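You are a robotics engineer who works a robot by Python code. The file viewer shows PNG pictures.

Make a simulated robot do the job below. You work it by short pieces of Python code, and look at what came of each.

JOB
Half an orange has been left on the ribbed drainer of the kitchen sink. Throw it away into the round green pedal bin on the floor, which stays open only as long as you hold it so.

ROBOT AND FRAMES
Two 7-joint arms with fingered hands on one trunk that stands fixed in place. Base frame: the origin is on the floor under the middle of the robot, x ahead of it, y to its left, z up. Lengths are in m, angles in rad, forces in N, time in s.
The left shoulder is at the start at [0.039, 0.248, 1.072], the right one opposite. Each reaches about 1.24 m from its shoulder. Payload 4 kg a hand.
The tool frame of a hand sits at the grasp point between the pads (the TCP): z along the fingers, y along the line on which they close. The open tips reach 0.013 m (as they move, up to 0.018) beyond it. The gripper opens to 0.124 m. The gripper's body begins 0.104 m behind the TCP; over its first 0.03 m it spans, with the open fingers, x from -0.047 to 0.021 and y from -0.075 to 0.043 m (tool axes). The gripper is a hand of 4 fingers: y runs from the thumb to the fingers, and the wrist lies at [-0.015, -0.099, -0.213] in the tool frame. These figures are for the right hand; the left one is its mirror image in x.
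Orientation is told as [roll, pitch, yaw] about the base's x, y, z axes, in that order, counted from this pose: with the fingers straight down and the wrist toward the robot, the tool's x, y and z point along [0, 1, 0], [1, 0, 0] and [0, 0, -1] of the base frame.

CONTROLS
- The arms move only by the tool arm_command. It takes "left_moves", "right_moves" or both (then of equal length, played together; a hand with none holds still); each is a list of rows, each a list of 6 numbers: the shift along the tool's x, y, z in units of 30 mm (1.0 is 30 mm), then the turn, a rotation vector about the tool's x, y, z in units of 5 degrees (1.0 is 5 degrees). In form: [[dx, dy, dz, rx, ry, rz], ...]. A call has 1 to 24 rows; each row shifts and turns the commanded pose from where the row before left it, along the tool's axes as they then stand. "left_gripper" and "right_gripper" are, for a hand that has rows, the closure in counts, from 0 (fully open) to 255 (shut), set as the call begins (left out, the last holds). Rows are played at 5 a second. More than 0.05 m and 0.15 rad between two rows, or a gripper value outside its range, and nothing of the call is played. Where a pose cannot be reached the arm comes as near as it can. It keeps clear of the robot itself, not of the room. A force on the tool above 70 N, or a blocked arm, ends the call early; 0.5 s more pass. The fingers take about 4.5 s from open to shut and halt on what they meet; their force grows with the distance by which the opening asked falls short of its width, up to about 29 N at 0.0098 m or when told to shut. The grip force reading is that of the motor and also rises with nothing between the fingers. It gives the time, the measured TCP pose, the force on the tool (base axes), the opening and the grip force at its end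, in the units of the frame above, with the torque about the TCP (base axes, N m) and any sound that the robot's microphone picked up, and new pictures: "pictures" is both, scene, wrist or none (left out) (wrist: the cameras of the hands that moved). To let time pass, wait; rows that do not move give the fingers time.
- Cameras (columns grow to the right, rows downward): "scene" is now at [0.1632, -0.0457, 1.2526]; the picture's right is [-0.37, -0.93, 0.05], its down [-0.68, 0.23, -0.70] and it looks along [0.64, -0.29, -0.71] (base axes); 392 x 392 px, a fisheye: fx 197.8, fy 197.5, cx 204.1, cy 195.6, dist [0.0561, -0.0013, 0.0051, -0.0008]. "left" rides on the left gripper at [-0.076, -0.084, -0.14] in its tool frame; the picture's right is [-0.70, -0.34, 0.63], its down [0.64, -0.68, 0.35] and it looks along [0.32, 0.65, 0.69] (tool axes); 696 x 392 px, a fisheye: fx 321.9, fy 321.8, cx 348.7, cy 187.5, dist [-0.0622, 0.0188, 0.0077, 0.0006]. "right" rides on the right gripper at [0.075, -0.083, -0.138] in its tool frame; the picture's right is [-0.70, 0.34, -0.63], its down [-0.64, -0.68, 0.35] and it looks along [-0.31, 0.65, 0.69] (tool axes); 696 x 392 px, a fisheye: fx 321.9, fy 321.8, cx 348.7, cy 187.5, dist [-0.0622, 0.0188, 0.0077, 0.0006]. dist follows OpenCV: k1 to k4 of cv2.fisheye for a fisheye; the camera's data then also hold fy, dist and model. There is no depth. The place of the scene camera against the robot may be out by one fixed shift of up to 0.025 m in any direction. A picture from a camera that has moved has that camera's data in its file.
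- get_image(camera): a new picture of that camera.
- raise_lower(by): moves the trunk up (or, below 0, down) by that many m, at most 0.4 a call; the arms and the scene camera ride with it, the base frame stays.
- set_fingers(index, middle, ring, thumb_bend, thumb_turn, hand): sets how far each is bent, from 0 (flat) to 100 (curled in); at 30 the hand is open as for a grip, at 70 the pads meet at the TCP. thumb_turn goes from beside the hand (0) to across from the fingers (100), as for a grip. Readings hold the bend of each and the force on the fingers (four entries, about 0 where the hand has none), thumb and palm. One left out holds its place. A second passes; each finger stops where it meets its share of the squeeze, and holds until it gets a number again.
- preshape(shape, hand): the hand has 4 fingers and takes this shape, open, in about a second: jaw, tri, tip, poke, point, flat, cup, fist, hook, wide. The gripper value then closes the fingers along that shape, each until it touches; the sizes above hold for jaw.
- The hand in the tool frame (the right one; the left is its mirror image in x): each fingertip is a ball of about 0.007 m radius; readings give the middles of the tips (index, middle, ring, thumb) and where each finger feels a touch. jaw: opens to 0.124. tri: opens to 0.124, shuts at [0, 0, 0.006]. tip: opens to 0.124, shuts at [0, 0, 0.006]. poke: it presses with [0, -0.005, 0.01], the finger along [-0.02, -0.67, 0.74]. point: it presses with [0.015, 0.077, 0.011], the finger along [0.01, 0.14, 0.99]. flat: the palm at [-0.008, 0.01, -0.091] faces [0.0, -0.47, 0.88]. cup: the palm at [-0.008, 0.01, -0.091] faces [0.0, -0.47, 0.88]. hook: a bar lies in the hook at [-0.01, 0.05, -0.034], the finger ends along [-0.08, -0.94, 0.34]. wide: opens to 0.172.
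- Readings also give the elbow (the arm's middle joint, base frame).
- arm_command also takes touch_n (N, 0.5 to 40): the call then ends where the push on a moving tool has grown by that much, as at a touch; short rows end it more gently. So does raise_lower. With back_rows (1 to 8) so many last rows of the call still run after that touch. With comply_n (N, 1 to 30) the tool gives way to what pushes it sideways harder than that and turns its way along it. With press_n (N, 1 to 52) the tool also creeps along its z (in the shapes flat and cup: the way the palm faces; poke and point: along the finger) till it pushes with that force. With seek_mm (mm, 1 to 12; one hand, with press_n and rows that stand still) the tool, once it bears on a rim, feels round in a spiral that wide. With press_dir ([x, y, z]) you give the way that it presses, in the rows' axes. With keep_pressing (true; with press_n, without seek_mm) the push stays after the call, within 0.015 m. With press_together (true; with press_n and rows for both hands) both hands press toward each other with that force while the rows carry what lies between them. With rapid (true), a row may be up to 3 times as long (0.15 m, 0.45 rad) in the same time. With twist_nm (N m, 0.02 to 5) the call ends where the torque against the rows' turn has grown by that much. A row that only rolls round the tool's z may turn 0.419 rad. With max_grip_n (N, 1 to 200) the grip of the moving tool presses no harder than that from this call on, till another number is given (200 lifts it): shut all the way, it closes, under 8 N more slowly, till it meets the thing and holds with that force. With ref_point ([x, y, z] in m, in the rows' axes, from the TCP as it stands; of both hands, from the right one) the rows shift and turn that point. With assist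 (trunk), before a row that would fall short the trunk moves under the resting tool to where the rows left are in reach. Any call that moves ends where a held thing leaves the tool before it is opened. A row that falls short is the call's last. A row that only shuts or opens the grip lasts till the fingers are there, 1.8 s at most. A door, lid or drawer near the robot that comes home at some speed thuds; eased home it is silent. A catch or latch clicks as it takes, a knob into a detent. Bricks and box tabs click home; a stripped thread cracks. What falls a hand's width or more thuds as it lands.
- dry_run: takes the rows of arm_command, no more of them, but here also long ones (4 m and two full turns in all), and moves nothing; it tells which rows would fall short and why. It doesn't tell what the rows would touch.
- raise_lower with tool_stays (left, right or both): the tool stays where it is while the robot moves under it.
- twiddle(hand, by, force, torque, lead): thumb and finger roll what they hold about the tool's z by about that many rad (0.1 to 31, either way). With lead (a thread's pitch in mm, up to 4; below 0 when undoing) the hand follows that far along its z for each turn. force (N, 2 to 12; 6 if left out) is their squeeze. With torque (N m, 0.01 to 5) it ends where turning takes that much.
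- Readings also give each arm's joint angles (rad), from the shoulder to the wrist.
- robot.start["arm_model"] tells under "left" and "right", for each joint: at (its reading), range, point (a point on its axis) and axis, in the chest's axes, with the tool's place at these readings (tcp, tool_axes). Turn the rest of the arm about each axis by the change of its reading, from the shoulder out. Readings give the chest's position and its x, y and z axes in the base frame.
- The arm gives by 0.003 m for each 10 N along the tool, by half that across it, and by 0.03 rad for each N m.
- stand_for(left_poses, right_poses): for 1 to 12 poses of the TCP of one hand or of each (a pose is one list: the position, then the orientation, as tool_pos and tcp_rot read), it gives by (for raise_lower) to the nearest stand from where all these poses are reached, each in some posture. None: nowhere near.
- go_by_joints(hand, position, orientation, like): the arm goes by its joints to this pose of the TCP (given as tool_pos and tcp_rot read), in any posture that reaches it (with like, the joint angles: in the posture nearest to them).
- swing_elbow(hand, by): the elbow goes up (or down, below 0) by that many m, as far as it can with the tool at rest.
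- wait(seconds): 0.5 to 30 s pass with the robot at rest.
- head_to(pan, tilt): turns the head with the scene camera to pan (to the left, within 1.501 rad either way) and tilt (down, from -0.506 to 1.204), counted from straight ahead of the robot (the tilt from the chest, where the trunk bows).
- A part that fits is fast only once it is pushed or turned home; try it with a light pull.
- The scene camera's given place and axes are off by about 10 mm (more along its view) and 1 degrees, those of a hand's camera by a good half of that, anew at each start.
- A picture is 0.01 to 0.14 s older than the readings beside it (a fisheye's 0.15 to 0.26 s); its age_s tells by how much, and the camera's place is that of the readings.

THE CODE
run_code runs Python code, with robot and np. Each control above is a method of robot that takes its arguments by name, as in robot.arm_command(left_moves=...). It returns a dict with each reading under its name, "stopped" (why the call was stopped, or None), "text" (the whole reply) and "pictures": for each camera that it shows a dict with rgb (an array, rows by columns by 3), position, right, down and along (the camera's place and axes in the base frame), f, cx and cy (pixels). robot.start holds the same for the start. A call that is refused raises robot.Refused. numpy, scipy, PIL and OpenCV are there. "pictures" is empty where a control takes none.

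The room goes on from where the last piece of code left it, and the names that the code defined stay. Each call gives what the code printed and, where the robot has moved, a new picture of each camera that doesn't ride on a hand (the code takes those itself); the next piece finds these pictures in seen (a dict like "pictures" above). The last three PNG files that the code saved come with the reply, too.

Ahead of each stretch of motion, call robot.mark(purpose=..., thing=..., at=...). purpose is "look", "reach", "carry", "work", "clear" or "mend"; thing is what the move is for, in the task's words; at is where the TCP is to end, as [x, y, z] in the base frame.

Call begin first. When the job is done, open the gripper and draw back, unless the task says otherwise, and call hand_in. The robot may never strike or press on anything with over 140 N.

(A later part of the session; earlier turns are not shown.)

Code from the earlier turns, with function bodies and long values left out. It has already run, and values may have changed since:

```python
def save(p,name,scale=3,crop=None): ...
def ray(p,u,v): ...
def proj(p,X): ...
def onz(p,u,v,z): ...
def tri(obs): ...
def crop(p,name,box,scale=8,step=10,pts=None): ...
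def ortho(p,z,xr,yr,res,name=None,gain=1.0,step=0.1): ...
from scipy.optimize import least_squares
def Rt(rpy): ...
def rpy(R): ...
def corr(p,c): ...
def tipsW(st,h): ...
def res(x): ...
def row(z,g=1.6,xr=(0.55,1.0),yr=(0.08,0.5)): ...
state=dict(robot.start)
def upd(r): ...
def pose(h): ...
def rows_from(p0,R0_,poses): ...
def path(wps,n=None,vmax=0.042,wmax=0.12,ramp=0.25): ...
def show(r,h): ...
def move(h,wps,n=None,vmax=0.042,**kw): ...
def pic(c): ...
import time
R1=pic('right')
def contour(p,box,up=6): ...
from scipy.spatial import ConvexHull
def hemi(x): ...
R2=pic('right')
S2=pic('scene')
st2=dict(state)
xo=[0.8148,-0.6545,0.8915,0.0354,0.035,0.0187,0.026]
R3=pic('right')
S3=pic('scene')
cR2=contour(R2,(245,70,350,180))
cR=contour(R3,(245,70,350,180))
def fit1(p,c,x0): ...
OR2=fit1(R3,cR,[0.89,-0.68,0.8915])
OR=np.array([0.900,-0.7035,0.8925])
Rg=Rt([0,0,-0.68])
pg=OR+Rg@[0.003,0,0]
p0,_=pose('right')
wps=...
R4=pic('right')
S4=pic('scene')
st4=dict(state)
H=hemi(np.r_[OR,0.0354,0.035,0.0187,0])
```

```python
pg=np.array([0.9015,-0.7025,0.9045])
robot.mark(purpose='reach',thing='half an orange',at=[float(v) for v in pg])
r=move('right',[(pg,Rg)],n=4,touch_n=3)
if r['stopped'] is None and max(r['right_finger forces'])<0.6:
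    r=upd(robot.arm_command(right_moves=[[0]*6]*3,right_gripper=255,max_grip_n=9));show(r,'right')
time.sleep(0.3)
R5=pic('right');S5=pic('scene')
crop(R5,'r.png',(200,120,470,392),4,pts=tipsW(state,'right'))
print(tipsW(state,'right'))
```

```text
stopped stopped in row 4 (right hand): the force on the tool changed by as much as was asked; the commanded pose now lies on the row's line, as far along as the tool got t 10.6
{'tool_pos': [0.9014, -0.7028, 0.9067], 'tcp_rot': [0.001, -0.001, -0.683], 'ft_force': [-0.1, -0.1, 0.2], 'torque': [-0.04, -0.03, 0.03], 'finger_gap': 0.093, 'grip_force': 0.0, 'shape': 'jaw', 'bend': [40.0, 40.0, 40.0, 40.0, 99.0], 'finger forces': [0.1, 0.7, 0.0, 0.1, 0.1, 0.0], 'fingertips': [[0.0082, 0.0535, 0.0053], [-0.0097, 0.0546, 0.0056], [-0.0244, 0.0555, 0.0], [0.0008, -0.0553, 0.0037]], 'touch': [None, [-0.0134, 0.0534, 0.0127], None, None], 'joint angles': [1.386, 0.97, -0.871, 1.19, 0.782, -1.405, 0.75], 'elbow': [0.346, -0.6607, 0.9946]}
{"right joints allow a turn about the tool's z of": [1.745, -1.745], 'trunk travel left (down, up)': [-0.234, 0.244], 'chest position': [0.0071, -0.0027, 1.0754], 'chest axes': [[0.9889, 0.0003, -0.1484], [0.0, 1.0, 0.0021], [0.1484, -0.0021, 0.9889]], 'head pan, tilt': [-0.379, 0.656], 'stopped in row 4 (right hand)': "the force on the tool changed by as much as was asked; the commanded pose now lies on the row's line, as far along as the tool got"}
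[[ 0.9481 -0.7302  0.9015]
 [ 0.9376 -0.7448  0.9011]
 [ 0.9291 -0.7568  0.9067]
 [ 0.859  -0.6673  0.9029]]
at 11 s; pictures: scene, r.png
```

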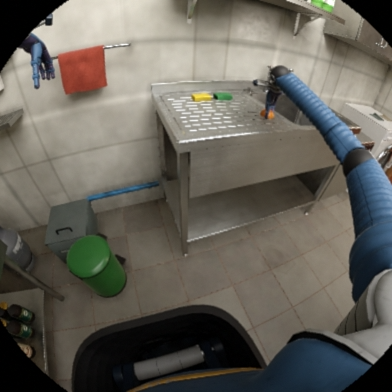

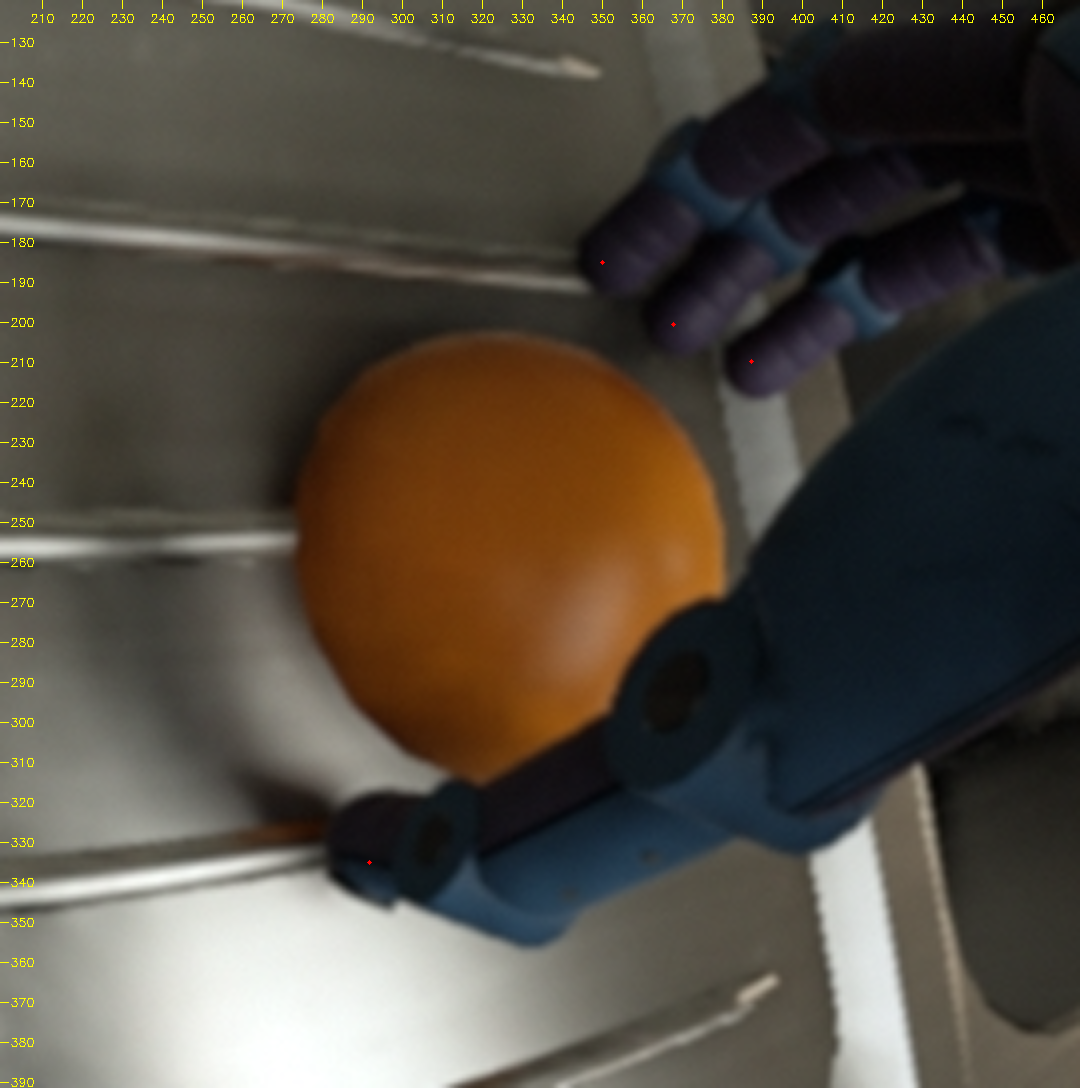

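```python
robot.mark(purpose='reach',thing='half an orange',at=[0.9014,-0.7028,0.908])
r=upd(robot.arm_command(right_moves=[[0,0,-0.04,0,0,0]]+[[0]*6]*5,right_gripper=255,max_grip_n=10));show(r,'right')
R5=pic('right')
crop(R5,'r.png',(200,120,470,392),4,pts=tipsW(state,'right'))
print(tipsW(state,'right'))
```

```text
stopped None t 12.2
{'tool_pos': [0.9017, -0.7023, 0.9073], 'tcp_rot': [0.001, 0.001, -0.683], 'ft_force': [-0.4, -0.4, 0.4], 'mean force': [0.2, 0.08, 0.12], 'torque': [-0.03, -0.02, -0.01], 'finger_gap': 0.0685, 'grip_force': 5.3, 'shape': 'jaw', 'bend': [53.0, 53.0, 55.0, 43.0, 99.0], 'finger forces': [0.5, 0.4, 0.1, 0.1, 0.9, 0.0], 'fingertips': [[0.0085, 0.0324, 0.0052], [-0.0089, 0.0336, 0.0049], [-0.0245, 0.0313, 0.0002], [-0.0005, -0.0513, 0.0038]], 'touch': [[0.0068, 0.0269, 0.0068], [-0.0077, 0.0275, 0.0069], None, [0.0016, -0.0357, -0.0042]], 'joint angles': [1.388, 0.969, -0.871, 1.189, 0.782, -1.407, 0.749], 'elbow': [0.3497, -0.6613, 0.9907]}
{"right joints allow a turn about the tool's z of": [1.745, -1.745], 'trunk travel left (down, up)': [-0.234, 0.244], 'chest position': [0.0071, -0.0027, 1.0755], 'chest axes': [[0.9889, 0.0003, -0.1484], [0.0, 1.0, 0.0022], [0.1484, -0.0021, 0.9889]], 'head pan, tilt': [-0.379, 0.656]}
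[[ 0.9322 -0.7161  0.9021]
 [ 0.9221 -0.7304  0.9024]
 [ 0.9105 -0.7411  0.907 ]
 [ 0.8616 -0.6703  0.9036]]
at 12 s; pictures: scene, r.png
```

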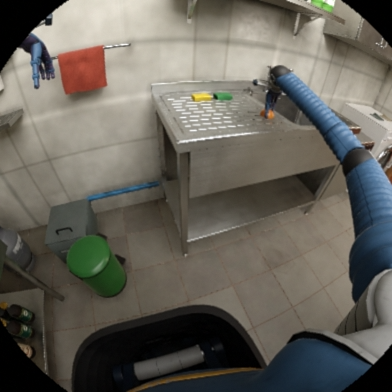

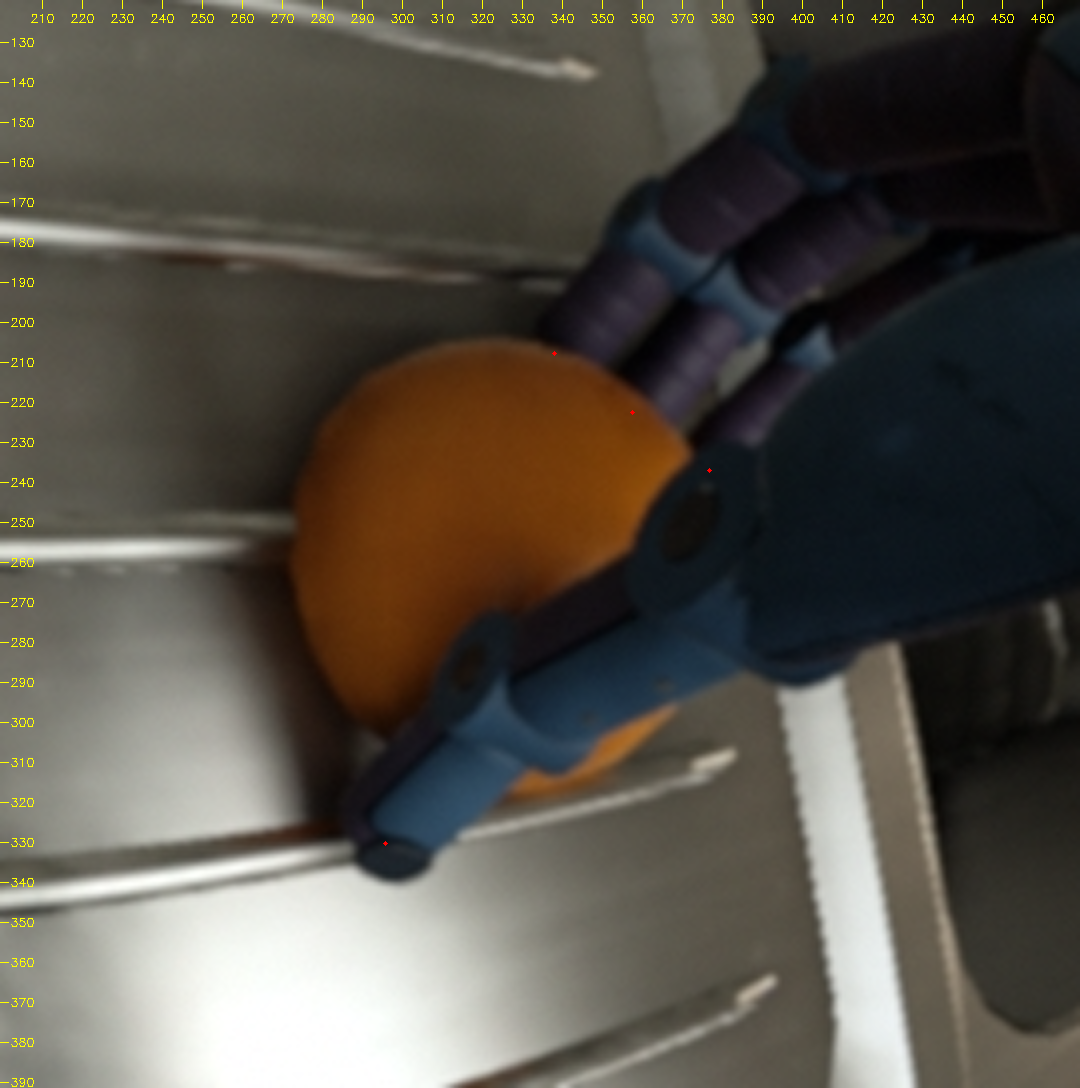

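```python
r=upd(robot.wait(seconds=0.5));show(r,'right')
R5=pic('right')
crop(R5,'r.png',(200,120,470,392),4,pts=tipsW(state,'right'))
```

```text
stopped None t 12.7
{'tool_pos': [0.9017, -0.7022, 0.9074], 'tcp_rot': [0.001, 0.001, -0.683], 'ft_force': [0.3, 0.4, 0.2], 'mean force': [0.12, 0.32, 0.74], 'torque': [0.05, 0.0, 0.0], 'finger_gap': 0.0695, 'grip_force': 5.3, 'shape': 'jaw', 'bend': [53.0, 52.0, 56.0, 44.0, 99.0], 'finger forces': [1.9, 1.8, 0.0, 0.0, 3.2, 0.1], 'fingertips': [[0.0082, 0.0338, 0.0048], [-0.0089, 0.0336, 0.0049], [-0.025, 0.0286, 0.0], [0.0002, -0.0475, 0.0047]], 'touch': [[0.0071, 0.0291, 0.0066], [-0.0086, 0.0285, 0.0062], None, [0.0009, -0.0329, -0.0044]], 'joint angles': [1.389, 0.969, -0.871, 1.189, 0.784, -1.408, 0.749], 'elbow': [0.3505, -0.6608, 0.9935]}
{'trunk travel left (down, up)': [-0.234, 0.244], 'chest position': [0.0071, -0.0027, 1.0755], 'chest axes': [[0.9889, 0.0003, -0.1484], [0.0, 1.0, 0.0021], [0.1484, -0.0021, 0.9889]], 'head pan, tilt': [-0.379, 0.656]}
at 13 s; pictures: scene, r.png
```

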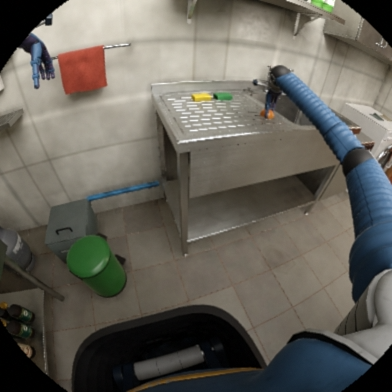

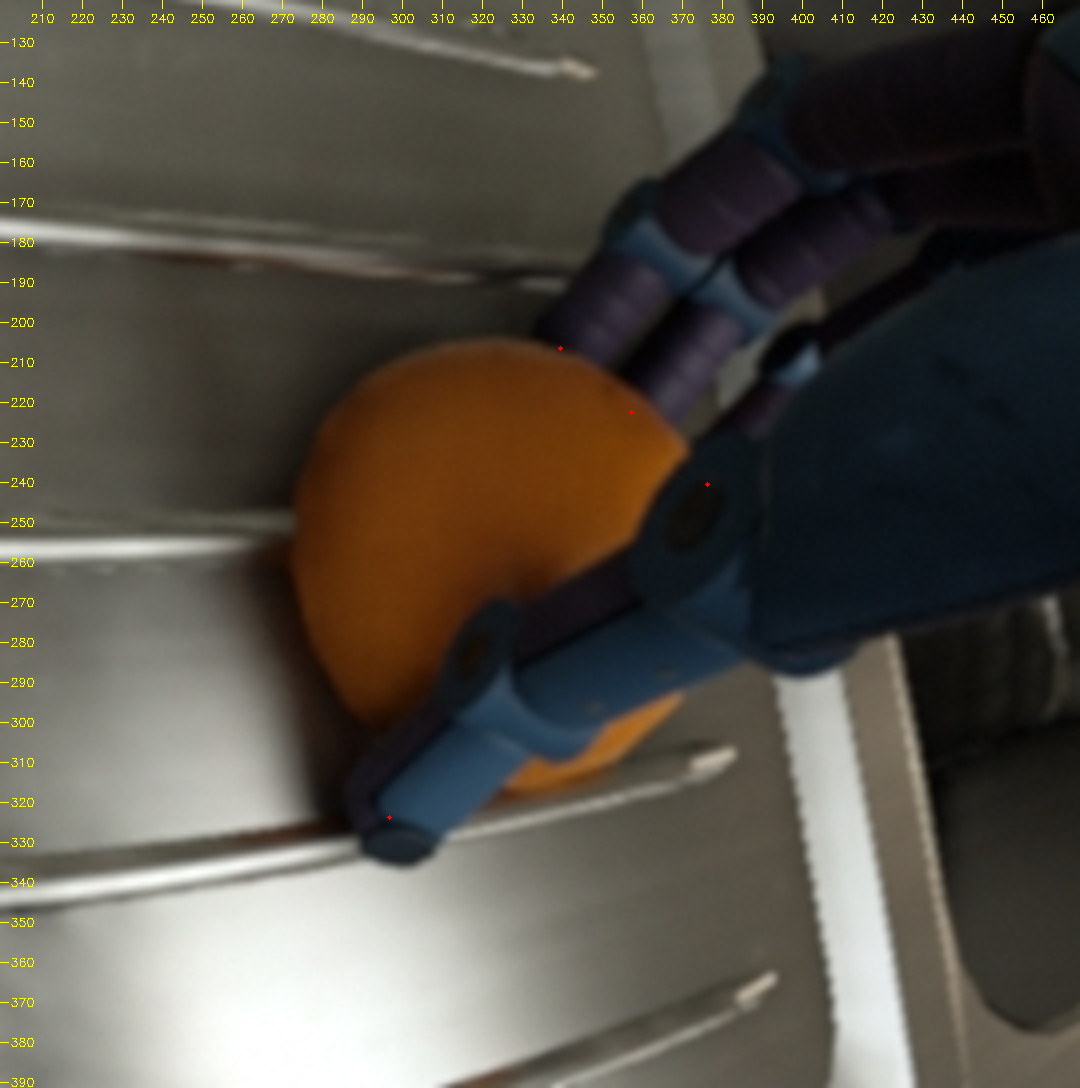

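```python
robot.mark(purpose='carry',thing='half an orange',at=[0.895,-0.697,0.94])
r=move('right',[(np.array([0.897,-0.699,0.937]),Rg)],n=5)
time.sleep(0.3)
R6=pic('right');S6=pic('scene')
crop(R6,'r.png',(200,120,470,392),4,pts=tipsW(state,'right'))
crop(S6,'s.png',(230,70,310,150),8)
```

```text
stopped stopped in row 5 (right hand): the held thing left the tool; the commanded pose is now the measured one t 13.8
{'tool_pos': [0.8985, -0.6986, 0.9353], 'tcp_rot': [0.006, -0.005, -0.674], 'ft_force': [-0.8, 0.2, 0.0], 'torque': [0.01, 0.02, -0.01], 'finger_gap': 0.0556, 'grip_force': 0.0, 'shape': 'jaw', 'bend': [56.0, 55.0, 58.0, 48.0, 100.0], 'finger forces': [0.0, 0.0, 0.0, 0.1, 0.0, 0.1], 'fingertips': [[0.008, 0.0279, 0.0055], [-0.0089, 0.03, 0.0043], [-0.0258, 0.0263, 0.0003], [-0.0001, -0.0423, 0.006]], 'joint angles': [1.41, 0.974, -0.859, 1.208, 0.785, -1.438, 0.737], 'elbow': [0.3455, -0.6624, 0.9998]}
{"right joints allow a turn about the tool's z of": [1.745, -1.745], 'trunk travel left (down, up)': [-0.234, 0.243], 'chest position': [0.007, -0.0026, 1.0755], 'chest axes': [[0.9889, 0.0003, -0.1483], [0.0, 1.0, 0.0021], [0.1483, -0.002, 0.9889]], 'head pan, tilt': [-0.379, 0.656], 'stopped in row 5 (right hand)': 'the held thing left the tool; the commanded pose is now the measured one'}
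at 15 s; pictures: scene, r.png, s.png
```

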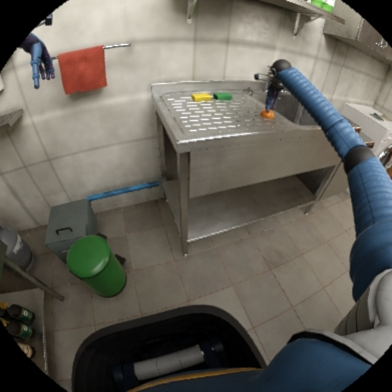

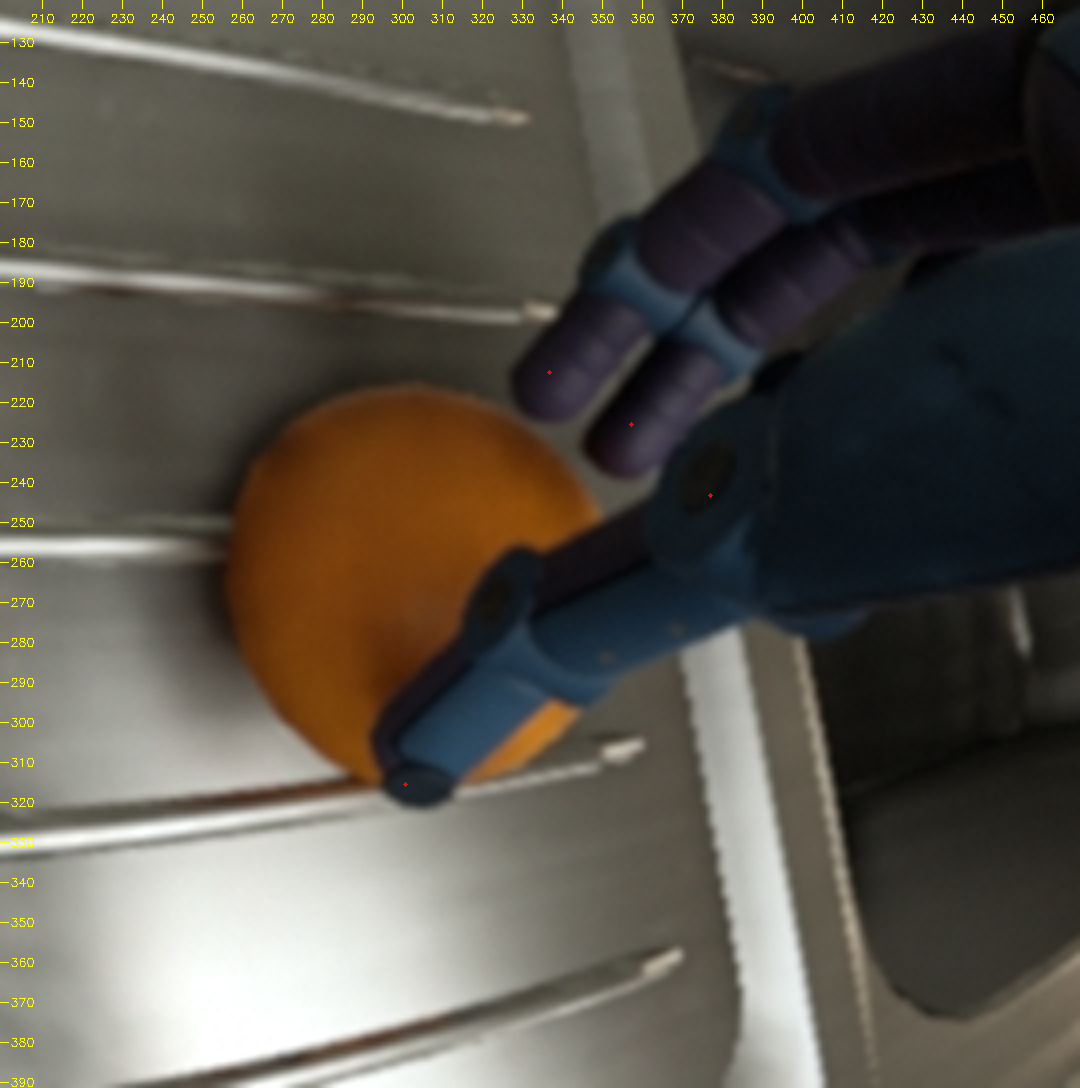

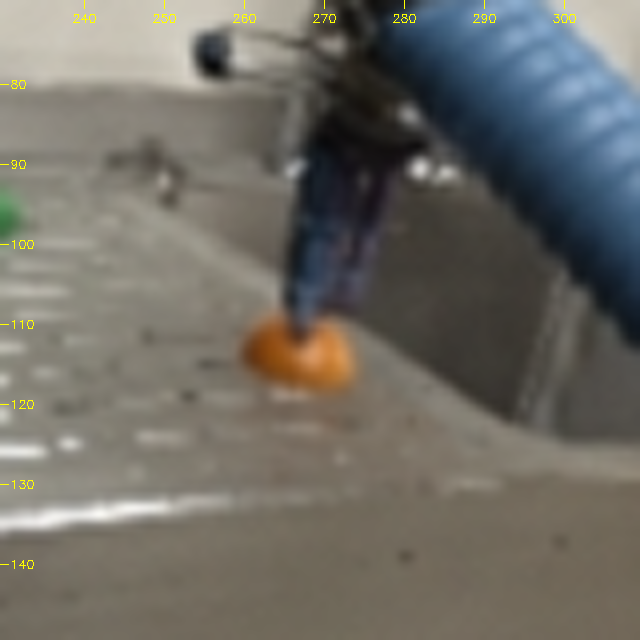

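```python
def totool(p,stt,u,v,xp):
    o,d=ray(p,u,v);R=Rt(stt['right_tcp_rot']);o=R.T@(o-stt['right_tool_pos']);d=R.T@d
    return o+d*(xp-o[0])/d[0]
st6=dict(state)
for nm,pts in(('30',[(307,331),(368,289)]),('40',[(308,328),(369,292)]),('44',[(319,282),(371,248)]),('48',[(324,268),(376,235)])):
    print(nm,[totool(R4,st4,u,v,0.010) for u,v in pts])
print('rib4 end',tri([(R3,302,81),(R4,332,146),(R5,343,136.5),(R6,326,148.5)]))
print('rib3 end',tri([(R1,353.5,196.5),(R4,342,197.5),(R6,334,197.5)]),tri([(R3,302,81),(R4,342,197.5),(R6,334,197.5)]))
print('rib1 end',tri([(R1,354,273.5),(R4,372,363.5),(R5,388.5,365),(R6,365,359)]))
print('rib2 end',tri([(R1,354,233.5),(R3,347,169.5),(R5,378,309.5),(R6,355,306.5)]))
c1=contour(R1,(235,212,330,299));c4=contour(R4,(250,200,370,320));c4=c4[(c4[:,1]<268)|((c4[:,0]<300)&(c4[:,1]<312))]
c3=contour(R3,(245,70,350,176));c3=c3[c3[:,1]<172]
def f(x):
    r=[]
    for p,c in((R3,c3),(R4,c4)):
        e=ConvexHull(proj(p,hemi(np.r_[x,0,0]))).equations
        r+=list((c@e[:,:2].T+e[:,2]).max(1))
    return np.array(r)
s=least_squares(f,[0.9,-0.703,0.893,0.035,0.035],x_scale=[.01]*5,loss='soft_l1');print(s.x,np.sqrt(np.mean(s.fun**2)))
XO=np.r_[s.x,0,0]
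def outline(p,x):
    H=hemi(x);return H[ConvexHull(proj(p,H)).vertices]
crop(R6,'r.png',(230,180,400,340),5,pts=outline(R6,XO));crop(R4,'a.png',(230,180,400,340),5,pts=outline(R4,XO));crop(R5,'b.png',(230,180,400,340),5,pts=outline(R5,XO))
```

```text
30 [array([ 0.01  , -0.0571, -0.0248]), array([ 0.01  , -0.0385, -0.0548])]
40 [array([ 0.01  , -0.0556, -0.0245]), array([ 0.01  , -0.04  , -0.0561])]
44 [array([ 0.01  , -0.0295, -0.0155]), array([ 0.01  , -0.0163, -0.0466])]
48 [array([ 0.01  , -0.0207, -0.014 ]), array([ 0.01  , -0.009 , -0.0467])]
rib4 end (array([ 0.9062, -0.6269,  1.0149]), [0.0219, 0.0092, 0.0041, 0.0112])
rib3 end (array([ 1.0256, -0.9129,  0.6932]), [0.0029, 0.0062, 0.0047]) (array([ 0.9487, -0.7411,  0.894 ]), [0.0003, 0.0016, 0.0016])
rib1 end (array([ 0.8155, -0.7485,  0.8859]), [0.0012, 0.0006, 0.001, 0.0006])
rib2 end (array([ 0.8608, -0.7473,  0.8862]), [0.0005, 0.0021, 0.0017, 0.0008])
[ 0.9005 -0.7068  0.8888  0.0354  0.0383] 0.600696428355859
at 15 s; pictures: r.png, a.png, b.png
```

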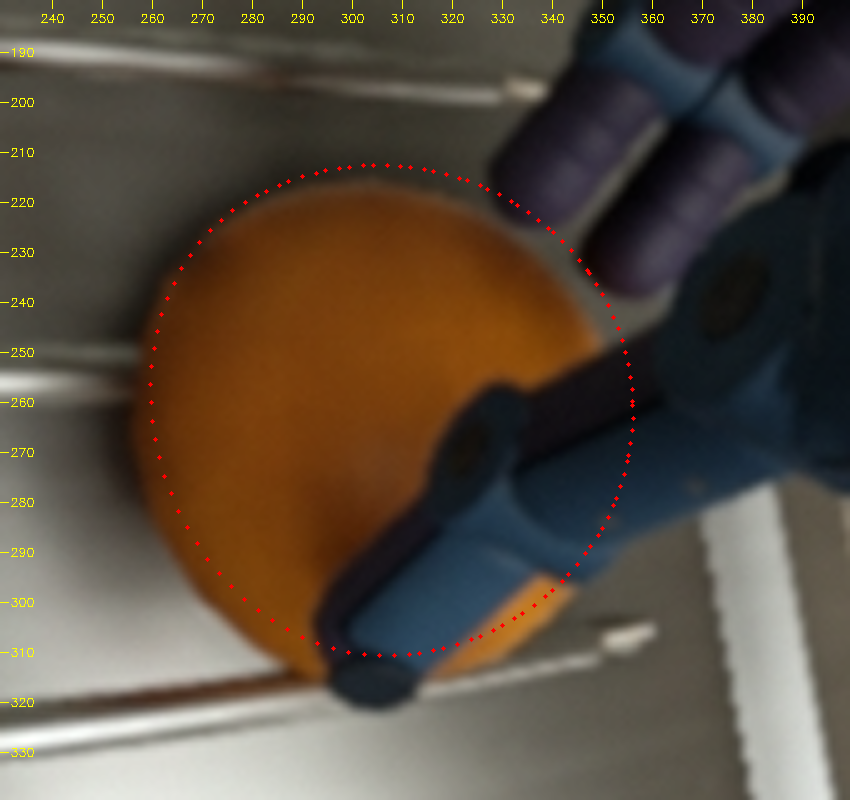

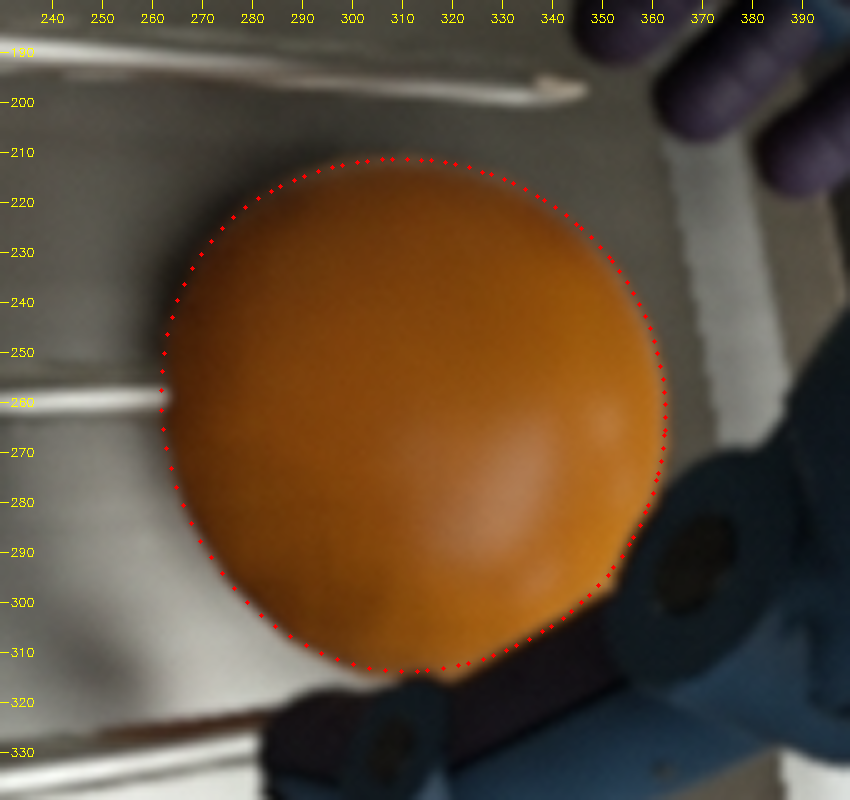

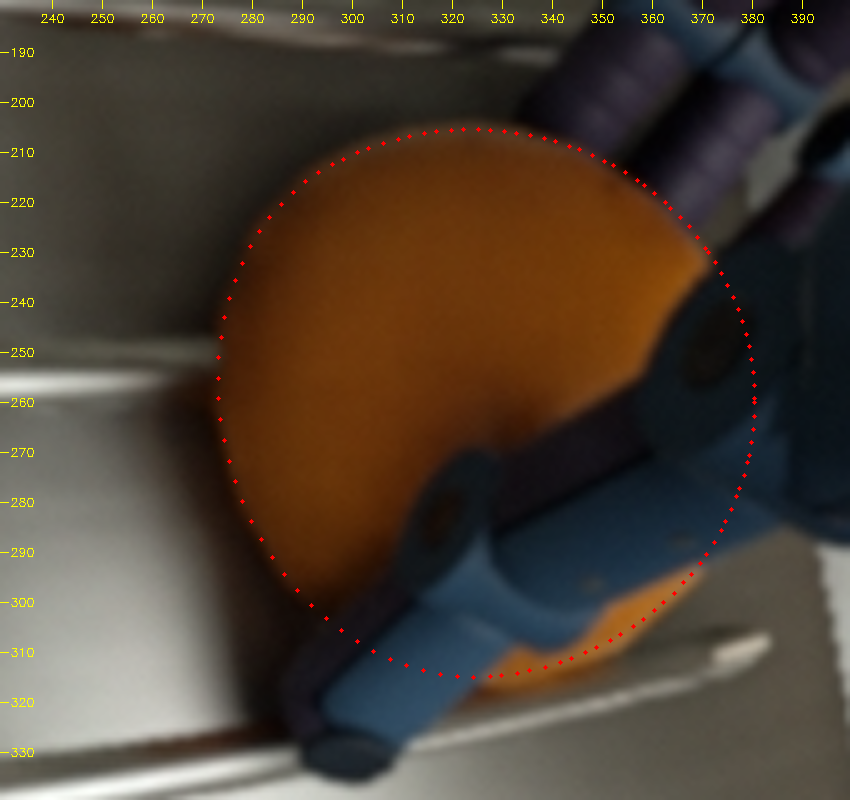

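```python
pg=np.array([0.9034,-0.7050,0.9065])
robot.mark(purpose='mend',thing='half an orange',at=[float(v) for v in pg])
r=upd(robot.set_fingers(index=46,middle=46,ring=48,thumb_bend=39,hand='right'));show(r,'right')
time.sleep(0.3)
R7=pic('right');st7=dict(state)
crop(R7,'r.png',(200,120,470,392),4,pts=np.vstack([tipsW(state,'right'),outline(R7,XO)]))
```

```text
stopped None t 16.0
{'tool_pos': [0.8981, -0.6985, 0.9352], 'tcp_rot': [0.006, -0.004, -0.674], 'ft_force': [0.4, -0.2, 0.6], 'mean force': [-0.03, 0.33, 0.47], 'torque': [-0.01, -0.03, 0.03], 'finger_gap': 0.0477, 'grip_force': 0.0, 'shape': 'fingers', 'bend': [56.0, 53.0, 59.0, 42.0, 100.0], 'finger forces': [0.0, 0.1, 0.1, 0.0, 0.1, 0.0], 'fingertips': [[0.0058, 0.0295, 0.0055], [-0.0084, 0.0333, 0.0057], [-0.0255, 0.0249, -0.0002], [-0.0028, -0.034, 0.0095]], 'joint angles': [1.41, 0.974, -0.859, 1.208, 0.785, -1.438, 0.735], 'elbow': [0.3456, -0.6654, 1.0011]}
{'trunk travel left (down, up)': [-0.234, 0.243], 'chest position': [0.0071, -0.0027, 1.0755], 'chest axes': [[0.9889, 0.0003, -0.1484], [0.0, 1.0, 0.0022], [0.1484, -0.0021, 0.9889]], 'head pan, tilt': [-0.379, 0.656]}
at 16 s; pictures: scene, r.png
```

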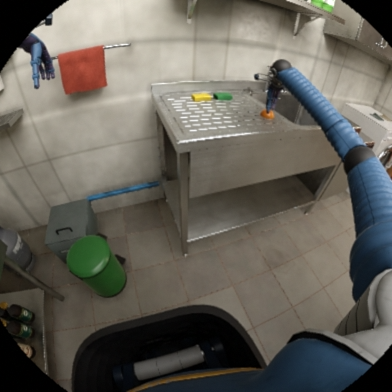

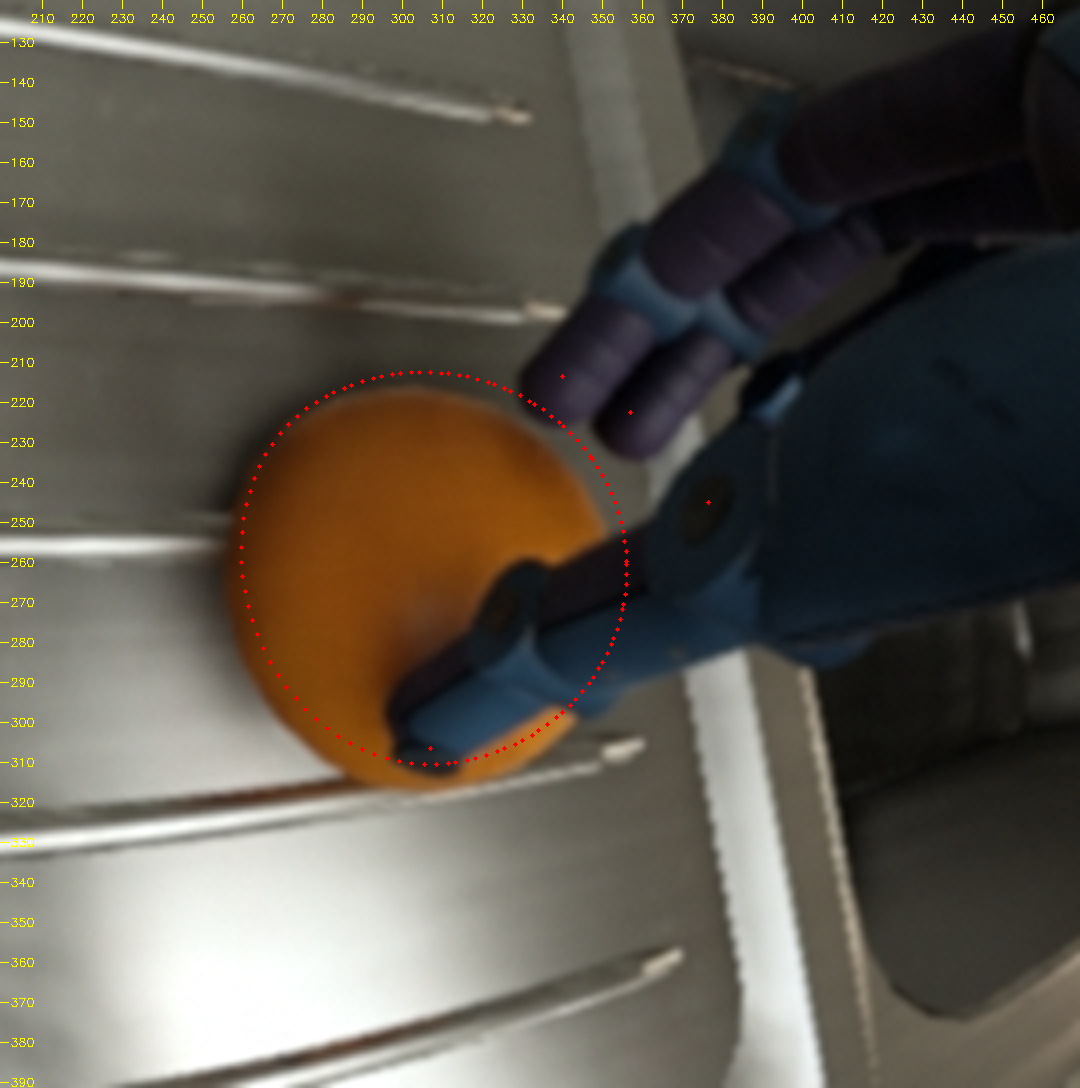

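```python
print(r['text'])
r=upd(robot.wait(seconds=0.5));show(r,'right')
R7=pic('right');st7=dict(state)
crop(R7,'r.png',(200,120,470,392),4,pts=np.vstack([tipsW(state,'right'),outline(R7,XO)]))
```

```text
time_s: 16.0
left_tool_pos: [0.8184, 0.1945, 1.1618]
left_tcp_rot: [0.002, 0.002, 0.0]
left_ft_force: [-0.5, 0.5, 0.3]
left_mean force: [0.05, 0.21, -0.03]
left_torque: [0.01, 0.0, 0.03]
left_finger_gap: 0.1239
left_grip_force: 0.1
left_shape: jaw
left_bend: [30.0, 30.0, 30.0, 30.0, 98.0]
left_finger forces: [0.0, 0.0, 0.0, 0.0, 0.0, 0.0]
left_fingertips: [[-0.0078, 0.0696, 0.0054], [0.0089, 0.0696, 0.0046], [0.0258, 0.0698, 0.0004], [-0.0001, -0.0693, 0.0012]]
left_joint angles: [1.621, 0.541, -0.771, 1.627, 0.935, -1.894, 0.721]
left_elbow: [0.5001, 0.4943, 1.0563]
right_tool_pos: [0.8981, -0.6985, 0.9352]
right_tcp_rot: [0.006, -0.004, -0.674]
right_ft_force: [0.4, -0.2, 0.6]
right_mean force: [-0.03, 0.33, 0.47]
right_torque: [-0.01, -0.03, 0.03]
right_finger_gap: 0.0477
right_grip_force: 0.0
right_shape: fingers
right_bend: [56.0, 53.0, 59.0, 42.0, 100.0]
right_finger forces: [0.0, 0.1, 0.1, 0.0, 0.1, 0.0]
right_fingertips: [[0.0058, 0.0295, 0.0055], [-0.0084, 0.0333, 0.0057], [-0.0255, 0.0249, -0.0002], [-0.0028, -0.034, 0.0095]]
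right_joint angles: [1.41, 0.974, -0.859, 1.208, 0.785, -1.438, 0.735]
right_elbow: [0.3456, -0.6654, 1.0011]
trunk travel left (down, up): [-0.234, 0.243]
chest position: [0.0071, -0.0027, 1.0755]
chest axes: [[0.9889, 0.0003, -0.1484], [0.0, 1.0, 0.0022], [0.1484, -0.0021, 0.9889]]
head pan, tilt: [-0.379, 0.656]
stopped None t 16.5
{'tool_pos': [0.8981, -0.6985, 0.9351], 'tcp_rot': [0.006, -0.005, -0.674], 'ft_force': [0.0, -0.5, -0.4], 'mean force': [0.22, 0.16, 0.31], 'torque': [-0.04, -0.01, -0.01], 'finger_gap': 0.0586, 'grip_force': 0.1, 'shape': 'fingers', 'bend': [51.0, 48.0, 54.0, 42.0, 100.0], 'finger forces': [0.0, 0.1, 0.0, 0.1, 0.0, 0.0], 'fingertips': [[0.0071, 0.0376, 0.0054], [-0.01, 0.0409, 0.0054], [-0.0259, 0.0319, -0.0003], [-0.0016, -0.0358, 0.0097]], 'joint angles': [1.41, 0.974, -0.859, 1.208, 0.785, -1.438, 0.735], 'elbow': [0.3456, -0.6654, 1.0011]}
{'trunk travel left (down, up)': [-0.234, 0.243], 'chest position': [0.0071, -0.0027, 1.0755], 'chest axes': [[0.9889, 0.0003, -0.1484], [0.0, 1.0, 0.0022], [0.1484, -0.0021, 0.9889]], 'head pan, tilt': [-0.379, 0.656]}
at 16 s; pictures: scene, r.png
```

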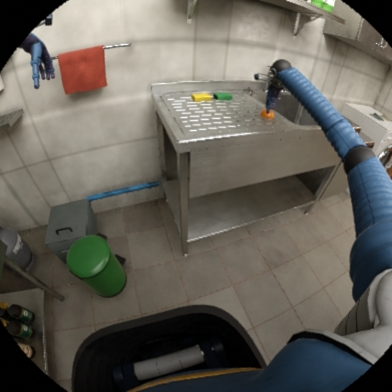

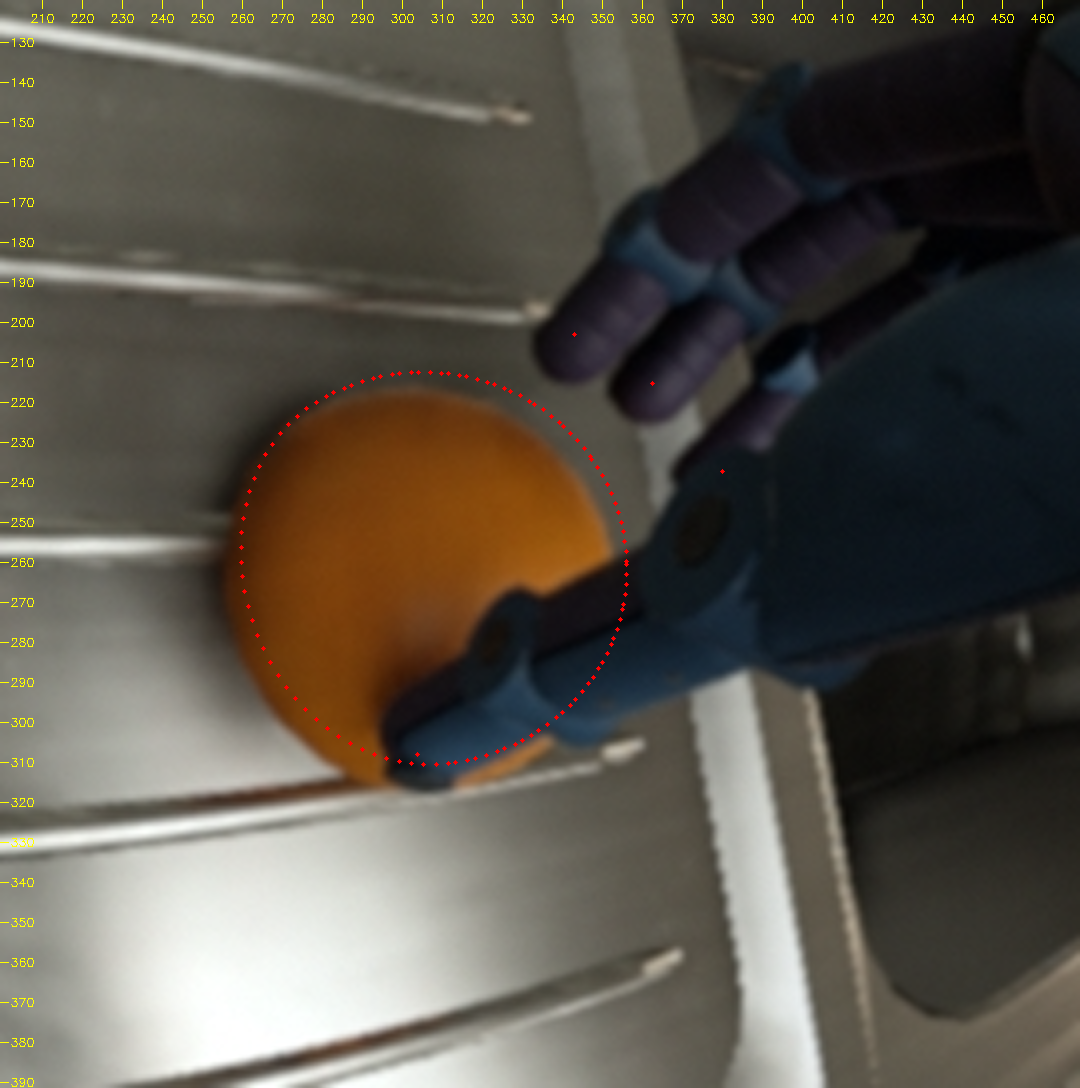

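```python
r=upd(robot.wait(seconds=1.5));show(r,'right')
R7=pic('right');st7=dict(state)
crop(R7,'r.png',(200,120,470,392),4,pts=np.vstack([tipsW(state,'right'),outline(R7,XO)]))
```

```text
stopped None t 18.0
{'tool_pos': [0.8981, -0.6985, 0.9351], 'tcp_rot': [0.006, -0.005, -0.674], 'ft_force': [-0.6, -0.9, -0.2], 'mean force': [-0.01, 0.15, 0.1], 'torque': [0.01, 0.02, 0.04], 'finger_gap': 0.0731, 'grip_force': 0.1, 'shape': 'fingers', 'bend': [46.0, 46.0, 48.0, 33.0, 100.0], 'finger forces': [0.0, 0.1, 0.0, 0.1, 0.0, 0.0], 'fingertips': [[0.0081, 0.0441, 0.0051], [-0.0091, 0.0445, 0.0053], [-0.0249, 0.0422, -0.0003], [-0.0029, -0.0426, 0.0092]], 'joint angles': [1.41, 0.974, -0.859, 1.208, 0.785, -1.438, 0.735], 'elbow': [0.346, -0.6646, 0.9965]}
{'trunk travel left (down, up)': [-0.234, 0.243], 'chest position': [0.0071, -0.0027, 1.0755], 'chest axes': [[0.9889, 0.0003, -0.1484], [0.0, 1.0, 0.0022], [0.1484, -0.0022, 0.9889]], 'head pan, tilt': [-0.379, 0.656]}
at 18 s; pictures: scene, r.png
```

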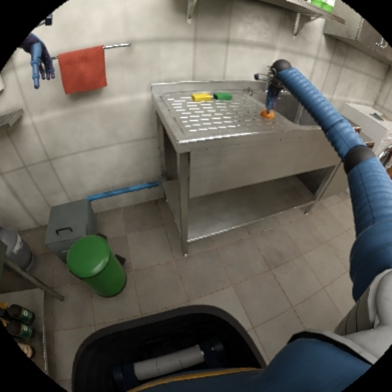

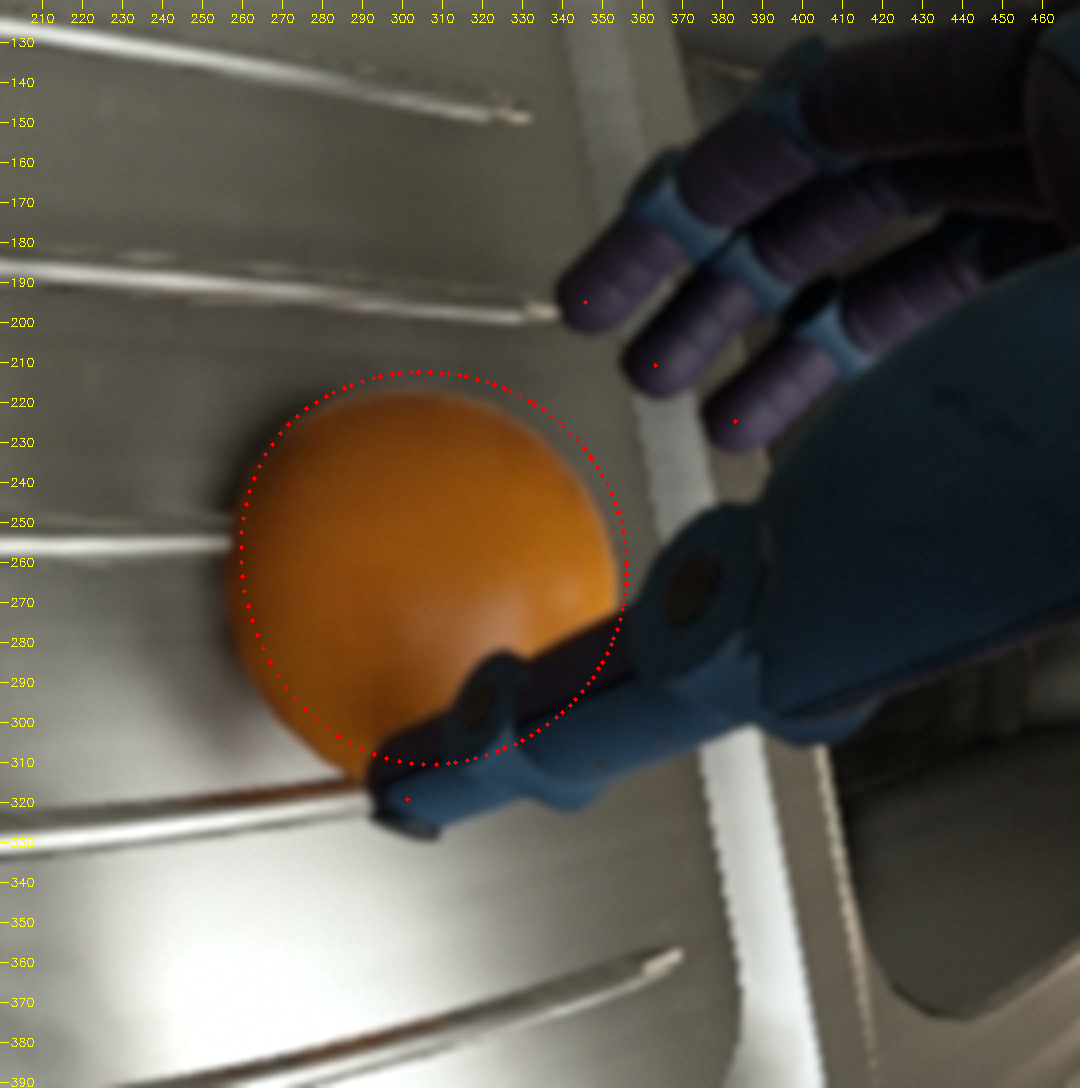

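```python
Rg=Rt([0,0,-0.62])
OR=np.array([0.8968,-0.700,0.893]);pg=OR+Rg@[0,0.0085,0];pg[2]=0.9062
robot.mark(purpose='mend',thing='half an orange',at=[float(v) for v in pg])
r=move('right',[(pg+[0,0,0.022],Rg)],n=6,right_gripper=62,max_grip_n=20)
time.sleep(0.3)
R7=pic('right');st7=dict(state)
XO=np.array([0.897,-0.7035,0.8888,0.0354,0.0383,0,0])
crop(R7,'r.png',(200,120,470,392),4,pts=np.vstack([tipsW(state,'right'),outline(R7,XO)]))
print(tipsW(state,'right'))
```

```text
stopped None t 19.5
{'tool_pos': [0.9035, -0.7048, 0.929], 'tcp_rot': [-0.002, 0.004, -0.619], 'ft_force': [-0.5, -0.3, 0.4], 'torque': [0.01, -0.01, -0.02], 'finger_gap': 0.0952, 'grip_force': 0.1, 'shape': 'jaw', 'bend': [40.0, 40.0, 40.0, 39.0, 99.0], 'finger forces': [0.1, 0.1, 0.0, 0.0, 0.0, 0.0], 'fingertips': [[0.0086, 0.054, 0.005], [-0.0083, 0.0538, 0.0052], [-0.0247, 0.0547, -0.0001], [-0.0017, -0.0545, 0.0047]], 'joint angles': [1.412, 0.963, -0.855, 1.169, 0.808, -1.407, 0.66], 'elbow': [0.351, -0.6629, 1.0018]}
{"right joints allow a turn about the tool's z of": [1.745, -1.745], 'trunk travel left (down, up)': [-0.234, 0.243], 'chest position': [0.0071, -0.0028, 1.0755], 'chest axes': [[0.9889, 0.0003, -0.1484], [0.0, 1.0, 0.0022], [0.1484, -0.0022, 0.9889]], 'head pan, tilt': [-0.379, 0.656]}
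[[ 0.9524 -0.7291  0.9238]
 [ 0.9425 -0.7428  0.9236]
 [ 0.9337 -0.7567  0.9289]
 [ 0.8581 -0.6746  0.9245]]
at 20 s; pictures: scene, r.png
```

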